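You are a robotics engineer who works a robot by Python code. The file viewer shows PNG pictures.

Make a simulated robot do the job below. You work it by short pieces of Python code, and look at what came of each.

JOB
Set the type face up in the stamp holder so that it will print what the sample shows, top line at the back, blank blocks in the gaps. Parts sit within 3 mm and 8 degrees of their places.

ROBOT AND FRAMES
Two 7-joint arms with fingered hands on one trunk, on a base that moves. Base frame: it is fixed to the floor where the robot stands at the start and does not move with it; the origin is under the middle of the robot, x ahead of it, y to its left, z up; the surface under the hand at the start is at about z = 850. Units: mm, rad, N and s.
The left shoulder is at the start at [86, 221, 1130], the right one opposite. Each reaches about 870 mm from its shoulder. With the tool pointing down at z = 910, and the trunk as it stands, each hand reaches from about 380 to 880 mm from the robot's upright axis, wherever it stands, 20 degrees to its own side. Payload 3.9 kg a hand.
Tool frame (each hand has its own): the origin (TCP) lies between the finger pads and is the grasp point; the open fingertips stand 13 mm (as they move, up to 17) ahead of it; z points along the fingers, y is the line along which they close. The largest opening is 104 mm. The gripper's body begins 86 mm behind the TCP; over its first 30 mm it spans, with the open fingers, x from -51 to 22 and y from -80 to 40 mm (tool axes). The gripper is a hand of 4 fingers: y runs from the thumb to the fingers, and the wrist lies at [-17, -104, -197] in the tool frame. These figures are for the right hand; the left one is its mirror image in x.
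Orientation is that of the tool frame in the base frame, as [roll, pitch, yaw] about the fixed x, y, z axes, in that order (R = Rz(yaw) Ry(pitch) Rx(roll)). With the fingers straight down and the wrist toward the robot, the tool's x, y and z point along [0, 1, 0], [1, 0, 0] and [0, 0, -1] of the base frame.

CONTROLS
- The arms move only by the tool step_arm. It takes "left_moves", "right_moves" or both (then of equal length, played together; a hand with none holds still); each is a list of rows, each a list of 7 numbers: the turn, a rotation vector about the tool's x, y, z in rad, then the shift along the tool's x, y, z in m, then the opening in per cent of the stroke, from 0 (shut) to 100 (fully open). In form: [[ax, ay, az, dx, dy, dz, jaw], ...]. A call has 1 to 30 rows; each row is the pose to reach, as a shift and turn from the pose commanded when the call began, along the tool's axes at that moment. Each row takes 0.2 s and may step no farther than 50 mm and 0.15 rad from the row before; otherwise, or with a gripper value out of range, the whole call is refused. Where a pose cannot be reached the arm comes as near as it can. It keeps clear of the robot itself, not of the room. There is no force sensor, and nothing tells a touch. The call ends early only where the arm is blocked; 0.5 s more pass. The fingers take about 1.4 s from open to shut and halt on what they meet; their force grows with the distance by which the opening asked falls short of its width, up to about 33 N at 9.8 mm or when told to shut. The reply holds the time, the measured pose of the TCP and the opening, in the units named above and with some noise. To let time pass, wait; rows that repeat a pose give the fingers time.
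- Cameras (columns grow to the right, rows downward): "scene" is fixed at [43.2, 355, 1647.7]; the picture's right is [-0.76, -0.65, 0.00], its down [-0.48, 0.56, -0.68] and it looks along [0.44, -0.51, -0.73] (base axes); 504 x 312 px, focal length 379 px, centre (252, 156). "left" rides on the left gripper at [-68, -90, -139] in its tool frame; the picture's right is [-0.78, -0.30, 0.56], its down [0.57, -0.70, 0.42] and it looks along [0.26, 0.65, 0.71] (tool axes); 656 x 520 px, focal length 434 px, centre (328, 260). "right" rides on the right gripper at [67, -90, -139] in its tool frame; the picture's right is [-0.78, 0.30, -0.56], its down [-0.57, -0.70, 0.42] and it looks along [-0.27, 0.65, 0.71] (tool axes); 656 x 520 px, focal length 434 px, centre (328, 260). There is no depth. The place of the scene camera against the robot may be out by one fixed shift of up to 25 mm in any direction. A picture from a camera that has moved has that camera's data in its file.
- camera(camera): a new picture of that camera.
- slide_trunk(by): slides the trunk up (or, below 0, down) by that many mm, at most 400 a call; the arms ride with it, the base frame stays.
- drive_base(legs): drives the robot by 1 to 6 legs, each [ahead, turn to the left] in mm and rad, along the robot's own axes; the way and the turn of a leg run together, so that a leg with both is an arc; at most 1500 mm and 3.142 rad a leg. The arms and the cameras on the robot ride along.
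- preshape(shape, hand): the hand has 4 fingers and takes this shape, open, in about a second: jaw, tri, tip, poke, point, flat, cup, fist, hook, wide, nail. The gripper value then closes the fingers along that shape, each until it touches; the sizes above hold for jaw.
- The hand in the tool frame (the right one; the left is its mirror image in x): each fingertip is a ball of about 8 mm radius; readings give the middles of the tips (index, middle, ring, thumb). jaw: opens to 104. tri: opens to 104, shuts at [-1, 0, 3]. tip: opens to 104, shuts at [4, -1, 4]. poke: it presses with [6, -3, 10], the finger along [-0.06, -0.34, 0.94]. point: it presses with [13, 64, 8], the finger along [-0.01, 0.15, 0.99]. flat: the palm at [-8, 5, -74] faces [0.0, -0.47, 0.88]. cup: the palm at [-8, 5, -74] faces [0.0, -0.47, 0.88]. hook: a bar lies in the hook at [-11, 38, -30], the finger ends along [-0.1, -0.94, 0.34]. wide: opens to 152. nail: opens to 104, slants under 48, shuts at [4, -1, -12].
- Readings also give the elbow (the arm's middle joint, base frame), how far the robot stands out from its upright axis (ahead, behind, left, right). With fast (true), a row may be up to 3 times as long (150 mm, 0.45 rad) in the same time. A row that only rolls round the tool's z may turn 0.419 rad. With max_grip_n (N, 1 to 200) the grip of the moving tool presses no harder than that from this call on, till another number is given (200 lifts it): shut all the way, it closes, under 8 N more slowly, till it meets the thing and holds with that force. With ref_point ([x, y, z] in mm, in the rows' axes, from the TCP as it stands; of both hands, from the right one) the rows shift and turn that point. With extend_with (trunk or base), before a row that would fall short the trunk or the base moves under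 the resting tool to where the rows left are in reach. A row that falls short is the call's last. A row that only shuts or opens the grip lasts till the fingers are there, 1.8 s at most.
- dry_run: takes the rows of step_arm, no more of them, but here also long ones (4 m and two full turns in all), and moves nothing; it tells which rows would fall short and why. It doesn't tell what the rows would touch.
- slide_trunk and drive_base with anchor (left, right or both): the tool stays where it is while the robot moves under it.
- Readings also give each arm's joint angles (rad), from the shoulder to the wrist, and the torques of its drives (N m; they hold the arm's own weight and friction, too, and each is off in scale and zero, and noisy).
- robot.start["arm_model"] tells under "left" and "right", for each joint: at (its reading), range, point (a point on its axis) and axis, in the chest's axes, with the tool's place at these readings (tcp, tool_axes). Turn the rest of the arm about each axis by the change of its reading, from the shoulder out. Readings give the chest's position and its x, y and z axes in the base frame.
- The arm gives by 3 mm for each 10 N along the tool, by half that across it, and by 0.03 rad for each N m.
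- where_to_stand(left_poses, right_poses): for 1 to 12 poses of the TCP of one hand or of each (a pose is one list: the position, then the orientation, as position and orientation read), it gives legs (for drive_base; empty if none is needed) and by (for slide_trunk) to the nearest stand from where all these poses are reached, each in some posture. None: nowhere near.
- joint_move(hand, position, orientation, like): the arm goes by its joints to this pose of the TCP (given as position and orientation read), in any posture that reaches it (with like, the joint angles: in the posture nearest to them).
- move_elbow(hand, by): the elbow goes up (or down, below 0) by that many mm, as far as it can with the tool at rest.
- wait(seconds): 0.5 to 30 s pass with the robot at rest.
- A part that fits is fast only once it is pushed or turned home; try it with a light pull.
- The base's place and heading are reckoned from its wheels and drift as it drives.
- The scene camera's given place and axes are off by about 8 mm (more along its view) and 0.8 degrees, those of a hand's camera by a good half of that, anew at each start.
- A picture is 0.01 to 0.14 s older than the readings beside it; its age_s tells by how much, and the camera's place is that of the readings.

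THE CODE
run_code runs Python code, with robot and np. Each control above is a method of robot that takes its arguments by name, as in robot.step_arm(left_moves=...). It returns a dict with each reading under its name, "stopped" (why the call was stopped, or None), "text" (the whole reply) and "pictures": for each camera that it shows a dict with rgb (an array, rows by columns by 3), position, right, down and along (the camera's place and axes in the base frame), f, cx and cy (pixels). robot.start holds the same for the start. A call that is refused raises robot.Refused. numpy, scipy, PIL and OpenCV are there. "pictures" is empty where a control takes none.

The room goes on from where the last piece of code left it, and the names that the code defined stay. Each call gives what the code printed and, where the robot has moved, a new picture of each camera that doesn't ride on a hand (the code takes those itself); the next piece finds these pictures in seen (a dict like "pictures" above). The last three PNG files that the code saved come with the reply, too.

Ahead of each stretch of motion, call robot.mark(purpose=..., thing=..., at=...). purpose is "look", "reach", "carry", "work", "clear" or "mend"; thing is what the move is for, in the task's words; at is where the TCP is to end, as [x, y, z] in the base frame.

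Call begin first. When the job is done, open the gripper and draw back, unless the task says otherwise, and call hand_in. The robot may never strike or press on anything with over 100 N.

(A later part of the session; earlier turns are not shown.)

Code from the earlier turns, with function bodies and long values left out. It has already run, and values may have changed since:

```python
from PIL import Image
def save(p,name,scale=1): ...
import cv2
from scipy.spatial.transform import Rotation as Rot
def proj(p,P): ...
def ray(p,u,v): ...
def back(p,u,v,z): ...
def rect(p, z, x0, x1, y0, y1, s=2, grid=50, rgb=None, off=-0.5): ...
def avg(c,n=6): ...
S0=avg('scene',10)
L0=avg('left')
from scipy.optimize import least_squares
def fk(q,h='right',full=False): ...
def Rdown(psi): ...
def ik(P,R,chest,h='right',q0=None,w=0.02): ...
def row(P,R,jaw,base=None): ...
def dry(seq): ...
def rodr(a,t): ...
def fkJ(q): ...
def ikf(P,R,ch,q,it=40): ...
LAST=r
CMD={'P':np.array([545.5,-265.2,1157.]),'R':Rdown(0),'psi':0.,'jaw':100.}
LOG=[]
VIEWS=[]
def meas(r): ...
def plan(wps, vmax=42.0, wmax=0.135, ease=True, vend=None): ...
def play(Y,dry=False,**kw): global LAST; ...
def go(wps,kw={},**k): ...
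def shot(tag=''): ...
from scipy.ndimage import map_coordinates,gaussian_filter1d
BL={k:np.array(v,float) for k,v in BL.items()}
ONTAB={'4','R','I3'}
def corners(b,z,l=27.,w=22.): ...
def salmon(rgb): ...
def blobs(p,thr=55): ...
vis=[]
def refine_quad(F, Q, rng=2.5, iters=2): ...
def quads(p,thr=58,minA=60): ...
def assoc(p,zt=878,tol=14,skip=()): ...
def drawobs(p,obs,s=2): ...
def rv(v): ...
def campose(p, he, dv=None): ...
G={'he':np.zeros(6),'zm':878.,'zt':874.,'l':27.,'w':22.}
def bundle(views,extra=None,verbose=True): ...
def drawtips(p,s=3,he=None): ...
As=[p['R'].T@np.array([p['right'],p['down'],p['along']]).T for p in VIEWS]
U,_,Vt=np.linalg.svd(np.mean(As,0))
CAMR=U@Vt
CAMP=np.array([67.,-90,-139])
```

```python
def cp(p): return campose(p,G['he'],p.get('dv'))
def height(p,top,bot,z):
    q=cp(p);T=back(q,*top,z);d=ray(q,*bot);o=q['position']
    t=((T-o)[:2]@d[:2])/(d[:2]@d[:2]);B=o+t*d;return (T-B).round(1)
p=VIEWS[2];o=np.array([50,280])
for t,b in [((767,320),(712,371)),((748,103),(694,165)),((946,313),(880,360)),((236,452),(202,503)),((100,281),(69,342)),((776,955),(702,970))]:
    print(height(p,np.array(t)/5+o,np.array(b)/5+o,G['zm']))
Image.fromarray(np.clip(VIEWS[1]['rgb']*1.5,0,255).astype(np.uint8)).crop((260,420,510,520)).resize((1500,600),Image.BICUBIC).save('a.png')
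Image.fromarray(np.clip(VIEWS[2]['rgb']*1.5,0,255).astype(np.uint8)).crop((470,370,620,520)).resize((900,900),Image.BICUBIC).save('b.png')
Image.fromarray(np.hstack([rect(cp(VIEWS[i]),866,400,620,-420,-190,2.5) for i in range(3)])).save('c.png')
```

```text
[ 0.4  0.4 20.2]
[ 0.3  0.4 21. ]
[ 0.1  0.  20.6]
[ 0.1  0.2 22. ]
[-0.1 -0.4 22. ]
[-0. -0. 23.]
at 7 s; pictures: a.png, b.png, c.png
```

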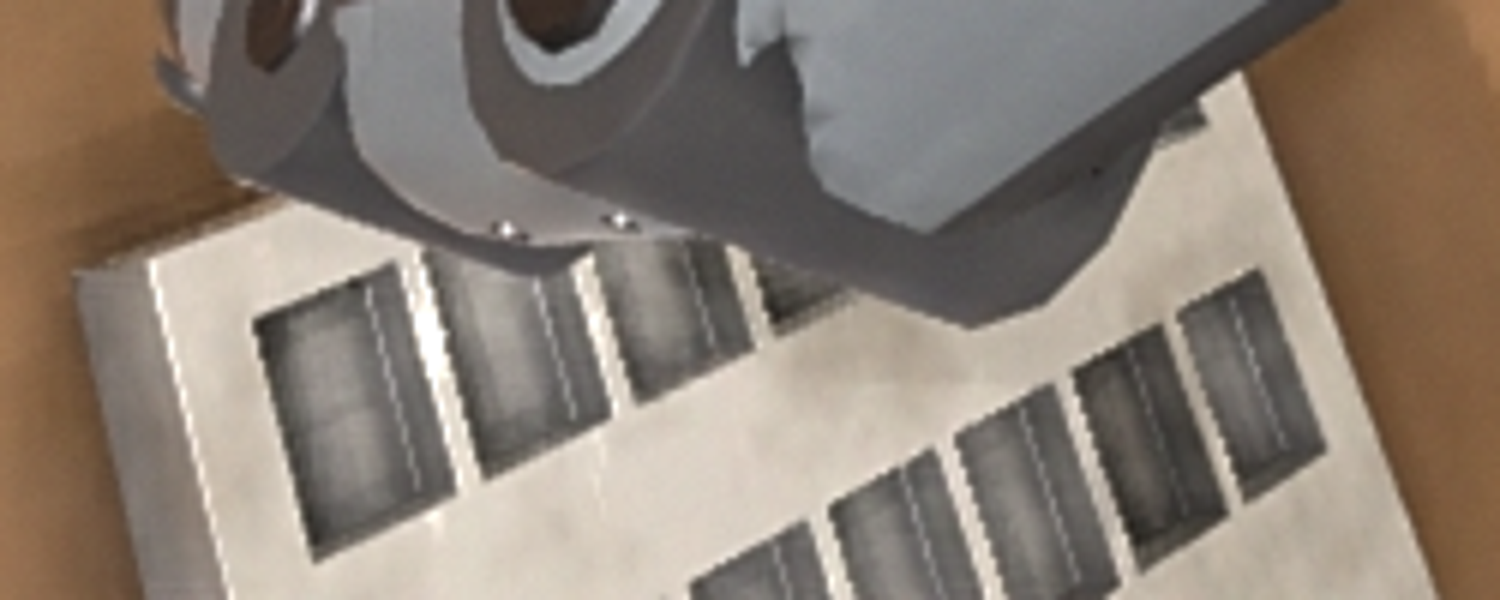

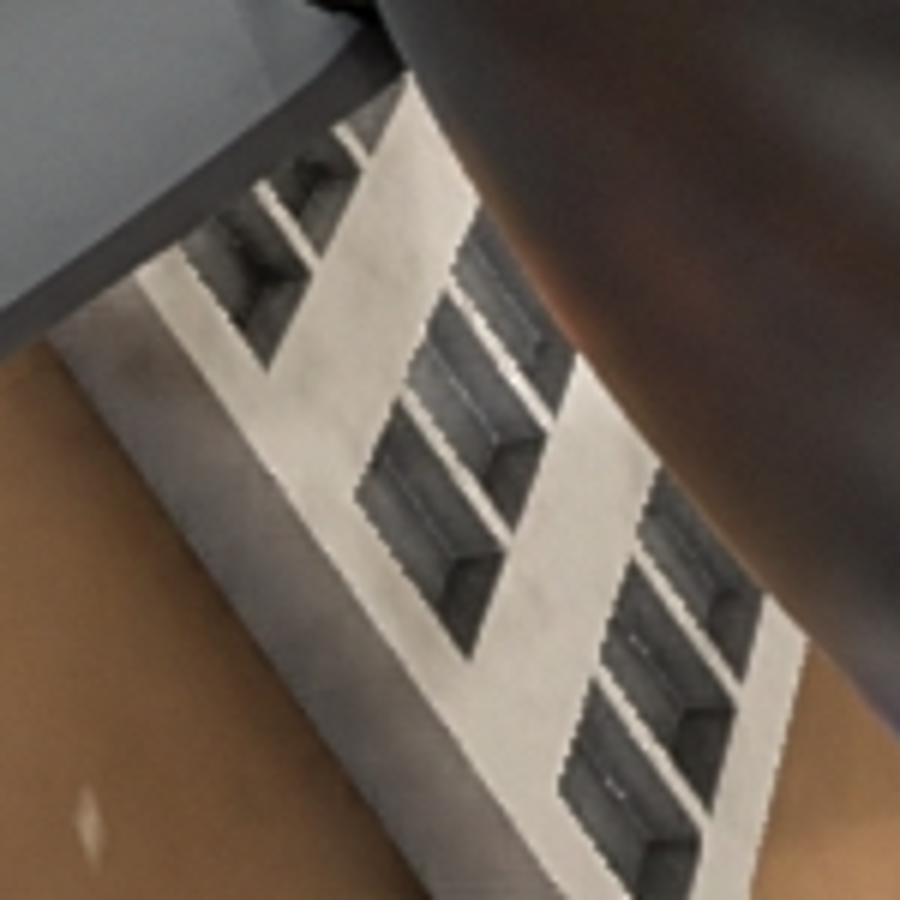

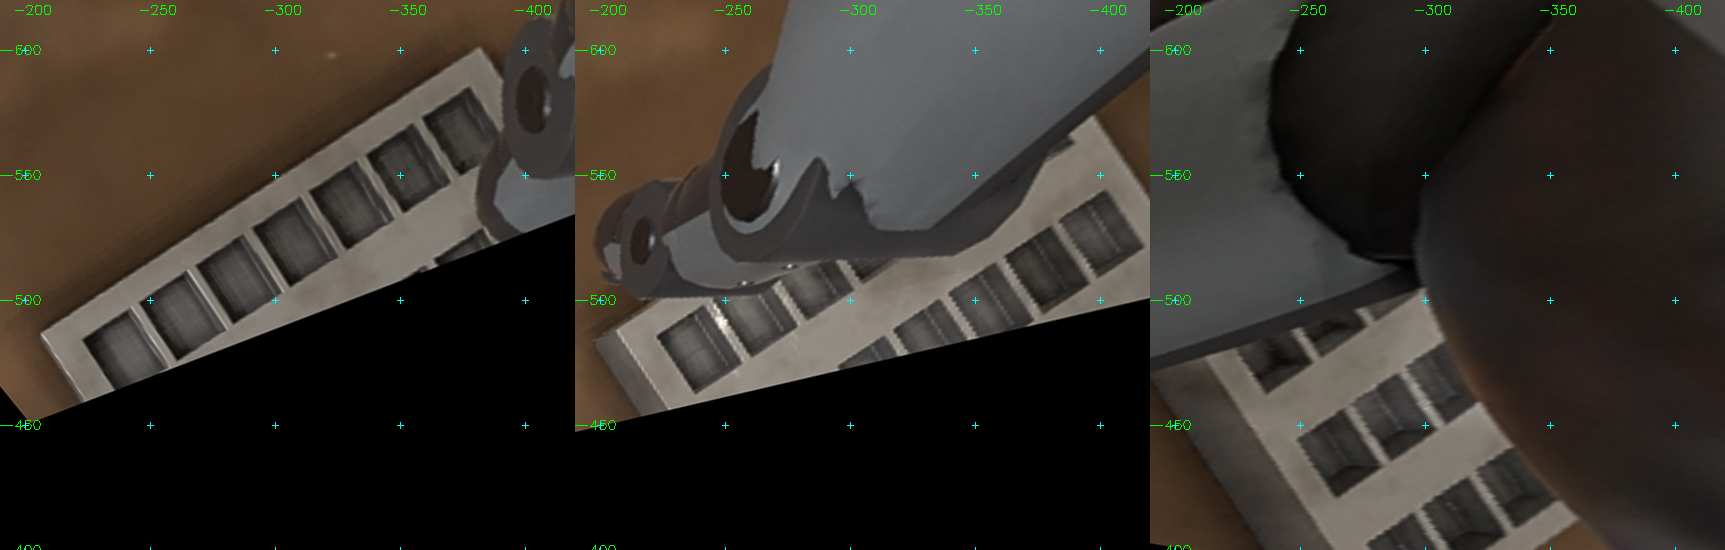

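```python
HG=np.array([478.,-325.,33.,877.,27.,48.,29.,24.]) # x,y,yaw,z,col pitch,row pitch,pocket l,w
def pocket(r,c,h=None):
    # r 0=back..2=front, c 0=left..6=right
    h=HG if h is None else h
    a=np.radians(h[2]);u=np.array([np.cos(a),np.sin(a)]);v=np.array([-np.sin(a),np.cos(a)])
    return np.r_[h[:2]+u*(1-r)*h[5]+v*(3-c)*h[4],h[2]]
def pcorners(r,c,h=None):
    h=HG if h is None else h
    return corners(pocket(r,c,h),h[3],h[6],h[7])
# corner order: back-left, back-right, front-right, front-left
man=[(0,np.array([20,420]),5,{(0,1):[(397,288),(547,262),(548,453),(392,483)],(0,5):[(1030,182),(1138,160),(1153,320),(1042,343)]}),
(1,np.array([260,420]),6,{(0,0):[(253,324),(397,262),(457,495),(315,562)],(1,6):[(1177,312),(1258,268),(1327,452),(1245,502)]}),
(2,np.array([470,370]),6,{(1,0):[(355,497),(400,400),(503,553),(470,660)]})]
def f(h): return np.concatenate([(proj(cp(VIEWS[i]),pcorners(*k,h))-(np.array(v)/s+o)).ravel() for i,o,s,d in man for k,v in d.items()])
s=least_squares(f,HG);HG=s.x;print(HG.round(2),np.abs(s.fun).max())
def pobs(p,keys,rng=2.0):
    F=-cv2.cvtColor(p['rgb'],cv2.COLOR_RGB2GRAY).astype(float);out={}
    for k in keys:
        Q0=proj(cp(p),pcorners(*k));Q,e=refine_quad(F,Q0,rng)
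        if e<0.35 and np.abs(Q-Q0).max()<4: out[k]=Q
        else: print('drop',k,round(e,2),np.abs(Q-Q0).max().round(1))
    return out
VIEWS[0]['pk']=pobs(VIEWS[0],[(0,c) for c in range(1,6)])
VIEWS[1]['pk']=pobs(VIEWS[1],[(0,0),(1,4),(1,5),(1,6)])
VIEWS[2]['pk']=pobs(VIEWS[2],[(1,0),(1,1),(2,1)])
def bundle(views,extra=None,verbose=True,sig=(.5,.0015)):
    global HG
    ks=sorted({k for p in views for k in p['obs']});nv=len(views)
    x0=np.r_[G['he'],G['zm'],G['zt'],G['l'],G['w'],HG,np.concatenate([BL[k] for k in ks]),np.concatenate([p.get('dv',np.zeros(6)) for p in views])]
    n0=18;n1=n0+3*len(ks);sg=np.repeat(sig,3)
    def f(x):
        he=x[:6];zm,zt,l,w=x[6:10];h=x[10:18];B=x[n0:n1].reshape(-1,3);D=x[n1:].reshape(-1,6);r=[]
        C={k:corners(b,zt if k in ONTAB else zm,l,w) for k,b in zip(ks,B)}
        PC={k:pcorners(*k,h) for k in {k for p in views for k in p.get('pk',{})}}
        for p,d in zip(views,D):
            W=[C[k] for k in p['obs']]+[PC[k] for k in p.get('pk',{})]
            if W:
                q=campose(p,he,d)
                r.append((proj(q,np.concatenate(W))-np.concatenate(list(p['obs'].values())+list(p.get('pk',{}).values()))).ravel()/0.6)
            r.append(d/sg)
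        r.append(he/np.r_[3,3,4,.007,.007,.007])
        if extra: r.append(extra(he))
        return np.concatenate(r)
    s=least_squares(f,x0,loss='soft_l1',f_scale=1.5,x_scale='jac',max_nfev=15)
    x=s.x;cov=np.linalg.pinv(s.jac.T@s.jac);sd=np.sqrt(np.diag(cov))
    G.update(he=x[:6],zm=x[6],zt=x[7],l=x[8],w=x[9]);HG=x[10:18]
    for k,b in zip(ks,x[n0:n1].reshape(-1,3)): BL[k]=b
    for p,d in zip(views,x[n1:].reshape(-1,6)): p['dv']=d
    if verbose:
        print('rms',np.sqrt(np.mean(s.fun**2)).round(2),'he',x[:3].round(2),np.degrees(x[3:6]).round(2),'sd',sd[:3].round(2),np.degrees(sd[3:6]).round(2))
        print('zm zt l w',x[6:10].round(2),sd[6:10].round(2));print('holder',HG.round(2),sd[10:18].round(2))
        print({k:BL[k].round(1).tolist() for k in ks})
        for p in views: print(p['tag'],p['dv'][:3].round(2),np.degrees(p['dv'][3:]).round(2))
def toolpose(p,dv=True):
    A=np.array([p['right'],p['down'],p['along']]).T;U,_,Vt=np.linalg.svd(A);A=U@Vt;pos=p['position']
    if dv and 'dv' in p: A=rv(p['dv'][3:])@A;pos=pos+p['dv'][:3]
    Rt=A@CAMR.T;return pos-Rt@CAMP,Rt
def toolcam(he=None):
    q={'position':CAMP,'right':CAMR[:,0],'down':CAMR[:,1],'along':CAMR[:,2],'f':433.9,'cx':328.,'cy':260.}
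    return campose(q,G['he'] if he is None else he)
TIPOBS=[(VIEWS[2]['tips'][0],np.array([1000+336,900+253])/4),(VIEWS[2]['tips'][3],np.array([1000+228,900+764])/4)]
def tipres(he):
    q=toolcam(he);return np.concatenate([(proj(q,t)-uv)/2.5 for t,uv in TIPOBS])
bundle(VIEWS,tipres);print(tipres(G['he'])*2.5)
print(height(VIEWS[1],np.array([152,258])/6+[260,420],np.array([76,277])/6+[260,420],HG[3]))
q=cp(VIEWS[2])
for t,b in [((503,553),(452,560)),((546,432),(497,441)),((735,703),(682,712))]:
    print(height(VIEWS[2],np.array(t)/6+[470,370],np.array(b)/6+[470,370],HG[3]))
```

```text
[ 482.78 -334.3    33.05  865.39   26.84   48.49   27.85   22.43] 1.2809669716932603
drop (1, 4) 2.82 18.7
rms 0.57 he [-1.32 -1.96 -3.54] [-0.1  -0.24 -0.18] sd [0.9  1.4  3.16] [0.24 0.17 0.2 ]
zm zt l w [880.11 870.62  26.72  21.8 ] [2.69 2.79 0.17 0.15]
holder [ 482.7  -335.59   33.12  869.43   27.02   50.04   28.26   23.11] [2.08 1.94 0.27 2.8  0.12 0.41 0.19 0.2 ]
{'4': [665.6, -83.1, 9.2], 'B': [529.4, 94.9, -51.2], 'E1': [665.5, 107.7, 40.8], 'E2': [618.1, 99.7, 22.7], 'F': [677.8, 38.0, -6.2], 'N1': [638.6, 24.3, 93.7], 'N3': [554.8, -29.6, 29.5], 'P': [473.5, 85.5, 5.6], 'R': [584.7, -105.3, 21.9]}
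start [ 0.21 -0.34 -0.26] [-0.09 -0.02  0.  ]
w1 [-0.39  0.46  0.05] [0.04 0.07 0.07]
w2 [ 0.14 -0.08  0.2 ] [ 0.02 -0.06 -0.06]
[ 0.48264595 -1.65282645 -0.41983663  0.75668969]
[ 0.7  0.3 20.5]
[ 0.3 -0.   8.6]
[ 0.4 -0.   8.6]
[ 0.9 -0.1  8.9]
at 7 s; pictures: none, as the robot has not moved
```

```python
def dry2(seq):
    rows=[row(P,Rdown(psi),40) for P,psi in seq]
    try: return robot.dry_run(right_moves=rows)['text'].split('\nright fingertips')[0][:170]
    except robot.Refused as e: return 'REF '+str(e)
Hup=[483,-335,905]
for k,th in [('B',-51),('V',-37),('I3',-42),('I3',138),('b1',-52),('b1',128),('I2',-2),('S',2),('N2',0),('b2',2),('M',-4),('D',173),('E3',182),('Z',52),('N1',94),('4',9),('2',125),('E1',41)]:
    psi=th-12;xy=list(BL[k][:2]);mid=(np.array(xy)+Hup[:2])/2
    print(k,th,dry2([(Hup,21),(np.r_[mid,925],(21+psi)/2),(xy+[915],psi),(xy+[877],psi),(xy+[915],psi),(np.r_[mid,925],(21+psi)/2),(Hup,21)]))
for k in [(2,0),(2,1),(1,0),(2,6),(0,6)]:
    xy=list(pocket(*k)[:2]);print(k,dry2([(Hup,21),(xy+[920],21),(xy+[878],21)]))
print(dry2([([529,95,915],-63),([529,95,877],-63)]))
```

```text
B -51 every row is in reach
V -37 every row is in reach
I3 -42 every row is in reach
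I3 138 every row is in reach
b1 -52 right hand would fall short: row 3, 4, 5 (row 3: the arm would meet the robot's body; short by 13.0 mm and 0.035 rad; another posture of the arm reaches the last pose; wi
b1 128 every row is in reach
I2 -2 every row is in reach
S 2 every row is in reach
N2 0 every row is in reach
b2 2 every row is in reach
M -4 every row is in reach
D 173 right hand would fall short: row 3, 4, 5, 6 (row 3: joint 6, 7 at its end (1 is at the shoulder); short by 109.0 mm and 2.356 rad; another posture of the arm reaches the 
E3 182 right hand would fall short: row 3, 4, 5, 6 (row 3: joint 6, 7 at its end (1 is at the shoulder); short by 113.0 mm and 2.164 rad; another posture of the arm reaches the 
Z 52 every row is in reach
N1 94 every row is in reach
4 9 every row is in reach
2 125 every row is in reach
E1 41 every row is in reach
(2, 0) every row is in reach
(2, 1) every row is in reach
(1, 0) every row is in reach
(2, 6) every row is in reach
(0, 6) every row is in reach
every row is in reach
at 7 s; pictures: scene
```

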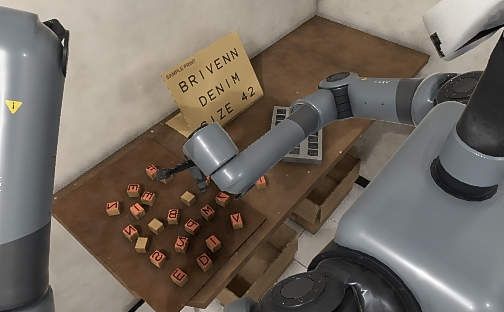

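```python
def dryplan(wps):
    Y=plan(wps,vmax=90,wmax=0.3,ease=False)
    if len(Y)>30: Y=Y[np.linspace(0,len(Y)-1,30).round().astype(int)]
    return play(Y,dry=True)[:200]
Hup=[500,-370,910]
for k,th in [('D',173),('E3',182)]:
    xy=list(BL[k][:2]);psi=th-12
    for name,mid in [('straight',[([445,-120,930],(21+psi)/2,40)]),('early',[([500,-150,930],110,40)]),('early2',[([520,-100,930],130,40)]),('late',[([500,0,930],70,40)])]:
        print(k,name,dryplan([(Hup,21,40)]+mid+[(xy+[915],psi,40),(xy+[877],psi,40),(xy+[915],psi,40)]+mid+[(Hup,21,40)]))
    print(k,'cross',dryplan([(Hup,21,40),(xy+[915],psi-90,40),(xy+[877],psi-90,40),(xy+[915],psi-90,40),(list(pocket(1,5)[:2])+[910],-69,40),(list(pocket(1,5)[:2])+[878],-69,40)]))
for dz in [0,110]:
  ch=np.array([0,0,1122.+dz]);q=np.array(LAST['right_joint angles'])
  for f in np.linspace(0,1,7):
    q,e,Pp=ikf(np.array([500,-370,910])*(1-f)+f*np.array([402,182,900]),Rdown(21+f*149),ch,q)
    print(dz,q.round(2),round(e,3),Pp[3].round())
```

```text
D straight right hand would fall short: row 14, 15, 16 (row 14: joint 6, 7 at its end (1 is at the shoulder); short by 21.0 mm and 2.391 rad; another posture of the arm reaches the last pose; with extend_with th
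D early right hand would fall short: row 13, 14, 15, 16 (row 13: joint 6, 7 at its end (1 is at the shoulder); short by 37.0 mm and 2.426 rad; another posture of the arm reaches the last pose; with extend_wit
D early2 right hand would fall short: row 14, 15, 16, 17 (row 14: joint 6, 7 at its end (1 is at the shoulder); short by 34.0 mm and 2.339 rad; another posture of the arm reaches the last pose; with extend_wit
D late right hand would fall short: row 15, 16, 17 (row 15: joint 6, 7 at its end (1 is at the shoulder); short by 13.0 mm and 2.409 rad; another posture of the arm reaches the last pose; with extend_with th
D cross every row is in reach
E3 straight right hand would fall short: row 13, 14, 15, 16, 17 (row 13: joint 6, 7 at its end (1 is at the shoulder); short by 29.0 mm and 2.496 rad; another posture of the arm reaches the last pose; with extend
E3 early right hand would fall short: row 14, 15, 16, 17, 18 (row 14: joint 6, 7 at its end (1 is at the shoulder); short by 32.0 mm and 2.217 rad; another posture of the arm reaches the last pose; with extend
E3 early2 right hand would fall short: row 14, 15, 16, 17, 18, 19 (row 14: joint 6, 7 at its end (1 is at the shoulder); short by 32.0 mm and 2.164 rad; another posture of the arm reaches the last pose; with ex
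E3 late right hand would fall short: row 15, 16, 17, 18 (row 15: joint 6, 7 at its end (1 is at the shoulder); short by 12.0 mm and 2.234 rad; another posture of the arm reaches the last pose; with extend_wit
E3 cross every row is in reach
0 [ 0.4   2.03 -0.67  2.23  1.65 -0.48  0.22] 0.0 [  89. -488. 1241.]
0 [ 0.25  1.8  -0.36  2.27  1.79 -0.7  -0.17] 0.0 [ 110. -504. 1187.]
0 [ 0.42  1.37 -0.38  2.27  1.7  -1.09 -0.39] 0.0 [ 164. -497. 1079.]
0 [ 0.76  1.15 -0.68  2.19  1.78 -1.22 -0.61] 0.0 [ 243. -456. 1062.]
0 [ 1.09  0.9  -0.96  2.01  1.9  -1.29 -0.86] 0.0 [ 321. -385. 1078.]
0 [ 1.35  0.56 -1.14  1.71  2.05 -1.4  -1.17] 0.0 [ 372. -278. 1103.]
0 [ 1.58  0.14 -1.25  1.24  2.18 -1.58 -1.57] 0.0 [ 371. -142. 1132.]
110 [ 0.5   1.79 -1.07  2.13  1.11 -0.35  0.5 ] 0.0 [ 116. -506. 1285.]
110 [ 0.48  1.65 -0.9   2.2   1.45 -0.51 -0.1 ] 0.0 [ 135. -507. 1252.]
110 [ 0.5   1.38 -0.79  2.19  1.56 -0.8  -0.47] 0.0 [ 173. -494. 1186.]
110 [ 0.68  1.09 -0.9   2.1   1.61 -1.05 -0.73] 0.0 [ 236. -450. 1142.]
110 [ 0.95  0.81 -1.09  1.92  1.72 -1.19 -0.98] 0.0 [ 309. -377. 1138.]
110 [ 1.19  0.47 -1.25  1.62  1.88 -1.31 -1.28] 0.0 [ 361. -269. 1155.]
110 [ 1.4   0.02 -1.34  1.11  2.01 -1.51 -1.68] 0.0 [ 358. -127. 1180.]
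at 7 s; pictures: scene
```

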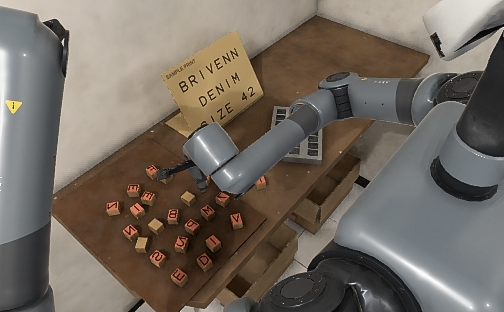

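```python
def rowp(P,psi,jaw):
    return [0.,0.,float(-np.radians(psi-CMD['psi']))]+[float(x) for x in CMD['R'].T@(np.asarray(P,float)-CMD['P'])/1000]+[float(np.clip(jaw,0,100))]
def play(Y,dry=False,**kw):
    global LAST
    rows=[rowp(y[:3],y[3],y[4]) for y in Y]
    if dry: return robot.dry_run(right_moves=rows)['text'].split('\nright fingertips')[0]
    r=robot.step_arm(right_moves=rows,**kw);LAST=r
    y=Y[-1];CMD.update(P=np.array(y[:3],float),psi=float(y[3]),R=Rdown(y[3]),jaw=float(y[4]))
    P,R=meas(r);LOG.append((CMD['P'].copy(),CMD['psi'],P,R,r))
    print('t',r['time'],'rows',len(rows),'cmd',CMD['P'].round(1),round(CMD['psi'],1),'dev',(P-CMD['P']).round(1),np.degrees(Rot.from_matrix(R@CMD['R'].T).as_rotvec()).round(2),'gap',r['right_finger_gap'],'tips',r['right_fingertips'][0],r['right_fingertips'][3],'stop',r['stopped'])
    if r['stopped'] or 'short' in r['text']: print(r['text'])
    return r
print(np.round(rowp([520,30,950],-10,40),4),np.round(row([520,30,950],Rdown(-10),40),4))
for k,th in [('D',173),('E3',182)]:
    xy=list(BL[k][:2]);psi=th-12
    for name,mid in [('straight',[([445,-120,930],(21+psi)/2,40)]),('late',[([500,0,930],70,40)])]:
        print(k,name,dryplan([(Hup,21,40)]+mid+[(xy+[915],psi,40),(xy+[877],psi,40),(xy+[915],psi,40)]+mid+[(Hup,21,40)]))
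```

```text
[ 0.000e+00  0.000e+00 -3.491e-01  1.430e-02  1.480e-02  2.500e-02
  4.000e+01] [ 0.000e+00  0.000e+00 -3.491e-01  1.430e-02  1.480e-02  2.500e-02
  4.000e+01]
D straight every row is in reach
D late every row is in reach
E3 straight every row is in reach
E3 late every row is in reach
at 7 s; pictures: scene
```

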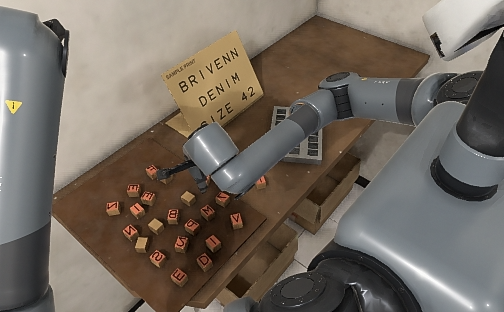

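```python
GP=np.array([4.0,-0.7]);OFF=11.
def tcp_for(b,z,gp=None,off=None):
    psi=b[2]-(OFF if off is None else off);R=Rdown(psi);g=GP if gp is None else gp
    return np.r_[b[:2]-(R[:2,:2]@g),z],psi
P,psi=tcp_for(BL['B'],905)
robot.mark(purpose='reach',thing='type block B',at=[float(P[0]),float(P[1]),878.])
r=go([(P,psi,42)])
p=shot('hB');
def assoc(p,tol=12,skip=()):
    obs={};q=cp(p)
    for Q,e in quads(p,thr=52):
        W=np.array([back(q,u,v,G['zm']) for u,v in Q]);c=W.mean(0)
        def dist(k):
            return np.linalg.norm(BL[k][:2]-np.mean([back(q,u,v,G['zt'] if k in ONTAB else G['zm']) for u,v in Q],0)[:2])
        ks=[k for k in BL if k[0]!='b' and k not in DONE and k not in skip]
        if not ks: continue
        k=min(ks,key=dist)
        if dist(k)>tol: continue
        z=G['zt'] if k in ONTAB else G['zm'];W=np.array([back(q,u,v,z) for u,v in Q]);c=W.mean(0)
        C=corners(BL[k],z);idx=[int(np.argmin(np.linalg.norm((W-c)-(x-C.mean(0)),axis=1))) for x in C]
        if len(set(idx))<4: continue
        W=W[idx];d=[np.linalg.norm(W[i]-W[j]) for i,j in [(0,3),(1,2),(0,1),(3,2),(0,2),(1,3)]]
        if np.abs(np.array(d)-[26.7,26.7,21.8,21.8,34.5,34.5]).max()>1.5 or e>0.3: continue
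        obs[k]=Q[idx]
    return obs
DONE=set()
p['obs']=assoc(p);print(list(p['obs']))
print('tool from cam',(toolpose(p)[0]-CMD['P']).round(2))
bundle(VIEWS,tipres)
Image.fromarray(drawobs(p,p['obs'])).save('a.png')
```

```text
t 8.7 rows 7 cmd [526.2  92.4 905. ] -62.2 dev [ 1.3 -0.7  0. ] [0.   0.19 0.1 ] gap 43.9 tips [8.5, 29.1, 3.9] [0.0, -30.2, 3.5] stop None
['I1', 'E2']
tool from cam [-1.23 -1.13  1.62]
rms 0.58 he [-1.24 -2.01 -3.06] [-0.12 -0.28 -0.17] sd [0.89 1.28 2.4 ] [0.24 0.17 0.2 ]
zm zt l w [880.52 870.88  26.68  21.89] [2.16 2.31 0.14 0.13]
holder [ 482.88 -335.17   33.12  869.52   26.98   49.96   28.22   23.08] [1.84 1.67 0.27 2.31 0.11 0.4  0.18 0.2 ]
{'4': [665.5, -83.0, 9.2], 'B': [529.5, 94.6, -51.2], 'E1': [665.3, 107.5, 40.9], 'E2': [618.0, 99.5, 22.6], 'F': [677.6, 37.9, -6.2], 'I1': [608.3, 140.3, -2.7], 'N1': [638.4, 24.3, 93.7], 'N3': [554.8, -29.6, 29.5], 'P': [473.7, 85.3, 5.5], 'R': [584.7, -105.1, 21.9]}
start [ 0.23 -0.28 -0.29] [-0.07 -0.02  0.  ]
w1 [-0.41  0.55  0.19] [0.03 0.06 0.07]
w2 [ 0.13 -0.15  0.41] [ 0.01 -0.07 -0.06]
hB [ 0.02 -0.04 -0.29] [0.02 0.01 0.  ]
at 9 s; pictures: scene, a.png
```

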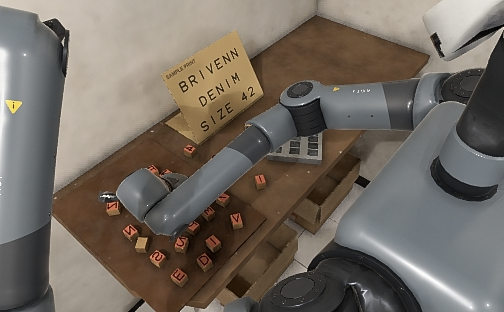

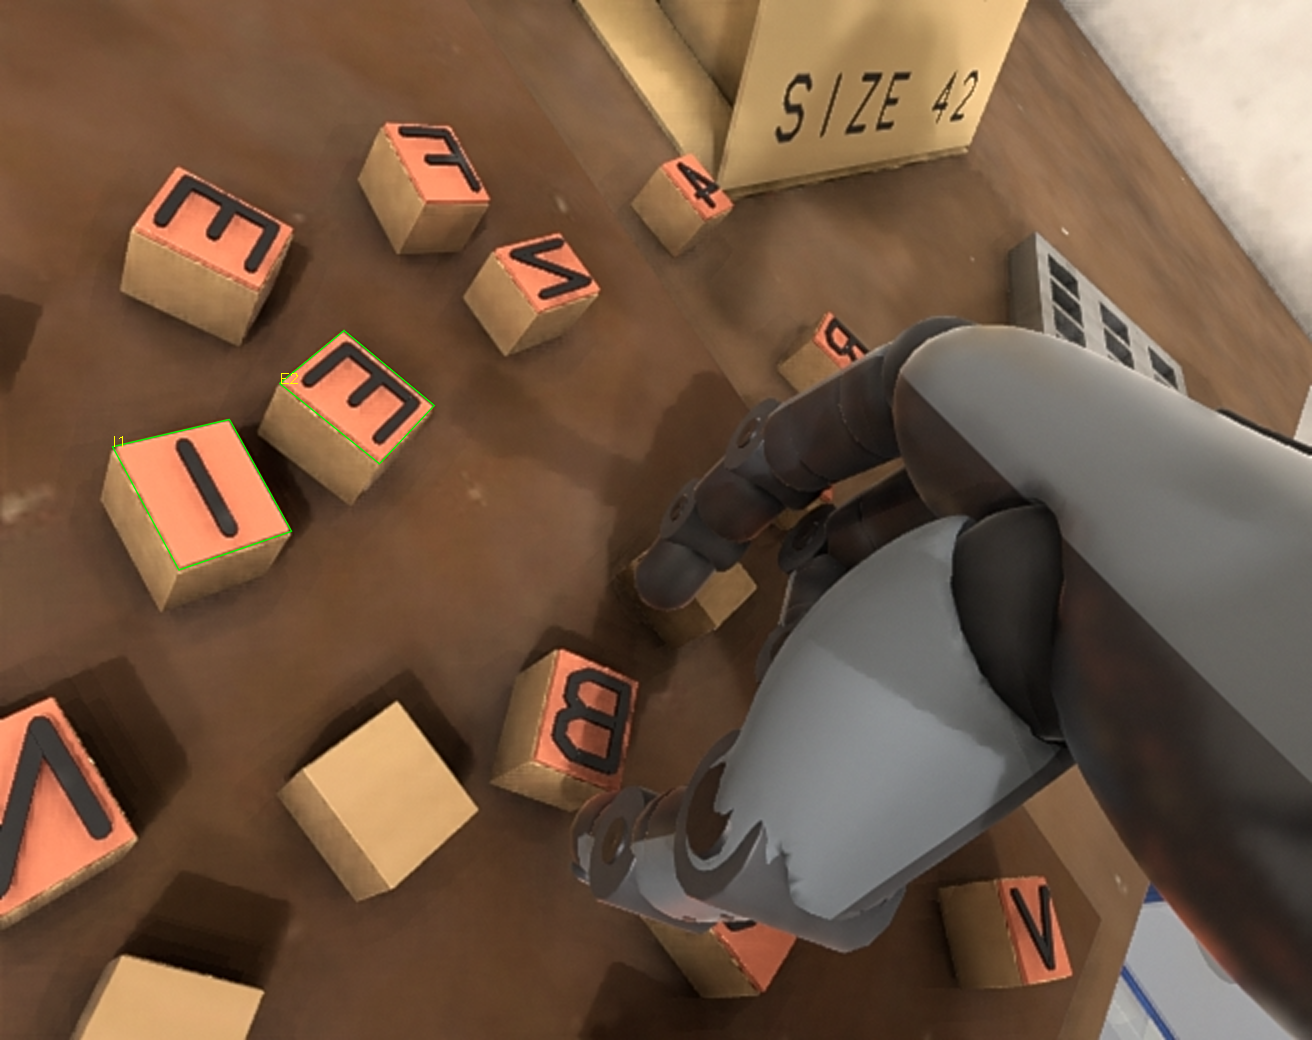

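```python
def handmask(p,dil=2):
    f=cv2.GaussianBlur(p['rgb'],(3,3),0).astype(float)
    m=((f[...,0]-f[...,2])<0.22*f[...,0]).astype(np.uint8)
    m=cv2.morphologyEx(m,cv2.MORPH_OPEN,np.ones((9,9),np.uint8))
    return cv2.dilate(m,np.ones((2*dil+1,2*dil+1),np.uint8))
def edgepts(q,F,A,B,inside,rng,mask=None,step=1.5,sgn=1,minG=0.0,ends=(.1,.9)):
    # samples along the 3D edge A-B; returns t, measured pixel, strength
    a,b=proj(q,A),proj(q,B);ln=np.linalg.norm(b-a)
    if ln<4: return np.zeros(0),np.zeros((0,2)),np.zeros(0)
    d=(b-a)/ln;n=np.array([d[1],-d[0]])
    if n@(a-proj(q,inside))<0:n=-n
    ts=np.linspace(*ends,max(3,int(ln*(ends[1]-ends[0])/step)));ss=np.arange(-rng-1,rng+1.01,.1)
    c=proj(q,A+ts[:,None]*(B-A));Gd=c[:,None]+ss[None,:,None]*n
    co=[Gd[...,1]-.5,Gd[...,0]-.5]
    if F.ndim==2:
        D=-sgn*gaussian_filter1d(map_coordinates(F,co,order=1,mode='nearest'),5,axis=1,order=1,mode='nearest')*10
    else:
        D=np.sqrt(sum(gaussian_filter1d(map_coordinates(F[...,i],co,order=1,mode='nearest'),5,axis=1,order=1,mode='nearest')**2 for i in range(F.shape[2])))*10
    D=D[:,10:-10];k=D.argmax(1);w=D.max(1);s=ss[10:-10][k]
    ok=(w>minG)&(k>0)&(k<D.shape[1]-1)&(c[:,0]>4)&(c[:,0]<F.shape[1]-4)&(c[:,1]>4)&(c[:,1]<F.shape[0]-4)
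    M=c+s[:,None]*n
    if mask is not None: ok&=map_coordinates(mask,[M[:,1]-.5,M[:,0]-.5],order=0,mode='nearest')==0
    return ts[ok],M[ok],w[ok]
def linedist(q,A,B,M):
    a,b=proj(q,A),proj(q,B);d=(b-a)/np.linalg.norm(b-a);return (M-a)@np.array([d[1],-d[0]])
def fit_top(q,k,b0=None,z=None,mask=None,rngs=(6,3,2),draw=None):
    b=np.array(BL[k] if b0 is None else b0,float);blank=k[0]=='b'
    if z is None: z=(G['zt'] if k in ONTAB else G['zm'])-(G.get('dzb',1.0) if blank else 0)
    l,w=(G.get('lb',26.8),G.get('wb',21.9)) if blank else (G['l'],G['w'])
    F=q['rgb'].astype(float)[...,1] if blank else salmon(q['rgb'])
    for rng in rngs:
        C=corners(b,z,l,w);E=[edgepts(q,F,C[i],C[(i+1)%4],C.mean(0),rng,mask,minG=3) for i in range(4)]
        def f(x):
            C=corners(x,z,l,w);return np.concatenate([linedist(q,C[i],C[(i+1)%4],E[i][1]) for i in range(4)]+[(x-b)*[.02,.02,.01]])
        s=least_squares(f,b,loss='cauchy',f_scale=max(.4,rng/4));b=s.x
    C=corners(b,z,l,w);inl=[int((np.abs(linedist(q,C[i],C[(i+1)%4],E[i][1]))<.7).sum()) for i in range(4)]
    if draw is not None:
        im,sc=draw;cv2.polylines(im,[np.round((proj(q,C)*sc-.5)*16).astype(np.int32)],True,(0,255,0),1,cv2.LINE_AA,4)
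    return b,inl,C
p=VIEWS[-1];q=cp(p);m=handmask(p);im=cv2.resize(p['rgb'],None,fx=2,fy=2,interpolation=cv2.INTER_CUBIC)
for k in ['B','E1','E2','F','N1','4','I1','b2','V']:
    if k=='b2': BL[k]=np.array([539.,140,3])
    if k=='V': BL[k]=np.array([402.,4,-37])
    b,inl,C=fit_top(q,k,mask=m,draw=(im,2));print(k,b.round(1),(b-BL[k]).round(1),inl)
    if min(inl)>=8 and k[0]!='b':
        Q,e=refine_quad(salmon(p['rgb']),proj(q,C),1.5)
        if e<.3 and k!='B':p['obs'][k]=Q
    if k=='B':
        Pt,Rt=toolpose(p);print('B in tool',(Rt.T@(C.mean(0)-Pt)).round(2))
Image.fromarray(im).save('a.png')
```

```text
B [528.4  94.2 -51.1] [-1.1 -0.5  0.1] [22, 29, 21, 30]
B in tool [ 4.46 -0.91 25.75]
E1 [665.6 108.   41.2] [0.3 0.5 0.3] [20, 0, 18, 38]
E2 [617.9  99.7  22.7] [-0.1  0.2  0.1] [21, 0, 20, 34]
F [677.7  38.5  -6. ] [0.1 0.6 0.2] [2, 1, 17, 24]
N1 [638.3  24.8  93.5] [-0.1  0.6 -0.2] [20, 17, 0, 17]
4 [665.  -81.8   9.2] [-0.5  1.2  0. ] [8, 0, 8, 19]
I1 [608.3 140.3  -2.8] [ 0. -0. -0.] [31, 34, 31, 37]
b2 [539.8 139.    5.1] [ 0.8 -1.   2.1] [31, 35, 0, 39]
V [404.5   5.5 -33.1] [2.5 1.5 3.9] [11, 0, 12, 28]
at 9 s; pictures: a.png
```

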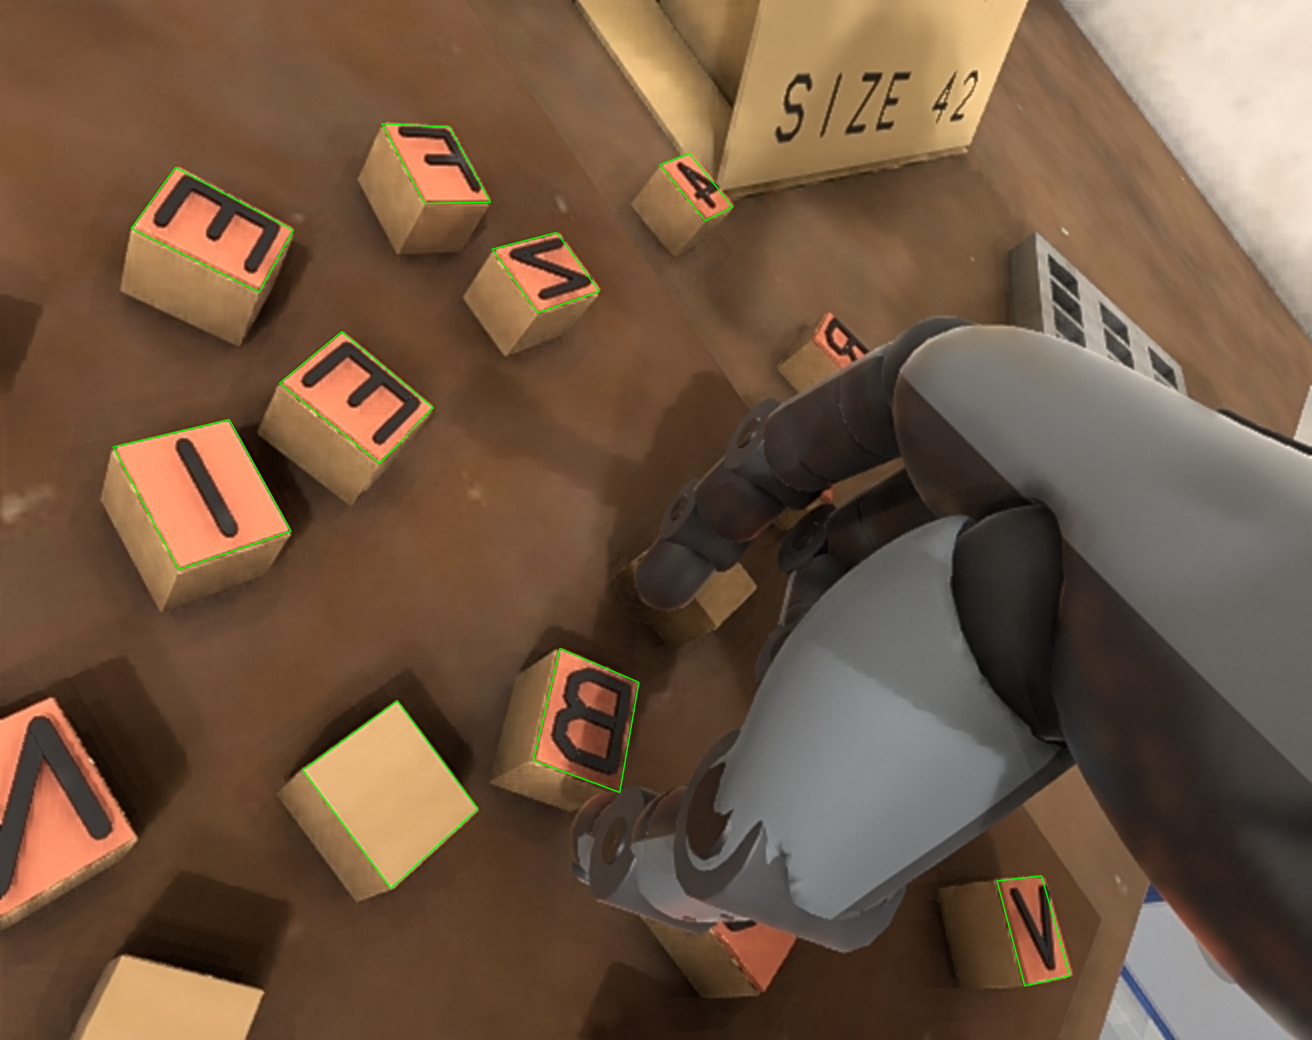

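```python
def handmask(p,dil=2):
    f=cv2.GaussianBlur(p['rgb'],(3,3),0).astype(float)
    m=((f[...,0]-f[...,2])<0.22*f[...,0]).astype(np.uint8)
    m=cv2.morphologyEx(m,cv2.MORPH_OPEN,np.ones((13,13),np.uint8))
    n,lab=cv2.connectedComponents(m);m=(lab==lab[350,480]).astype(np.uint8)
    return cv2.dilate(m,np.ones((2*dil+1,2*dil+1),np.uint8))
P=CMD['P']+CMD['R']@np.array([0.4,-0.2,28.5])
Y=plan([(P,CMD['psi'],42)])
Y=np.vstack([Y,np.r_[P,CMD['psi'],0]])
r=play(Y,max_grip_n=10)
p=shot('gB');p['obs']={}
print('tool from cam',(toolpose(p)[0]-CMD['P']).round(2))
def crop(p,name,box=(240,250,420,430),s=5,gain=1.0,im=None):
    Image.fromarray(np.clip((p['rgb'] if im is None else im)*gain,0,255).astype(np.uint8)).crop(box).resize(((box[2]-box[0])*s,(box[3]-box[1])*s),Image.BICUBIC).save(name)
save(p,'a.png',2);crop(p,'b.png')
```

```text
t 11.1 rows 3 cmd [526.5  92.7 876.5] -62.2 dev [0.4 1.  0.1] [0.   0.19 0.1 ] gap 22.9 tips [7.6, 18.1, 3.6] [-0.3, -18.8, 2.8] stop None
tool from cam [-0.04  0.09  0.76]
at 11 s; pictures: scene, a.png, b.png
```

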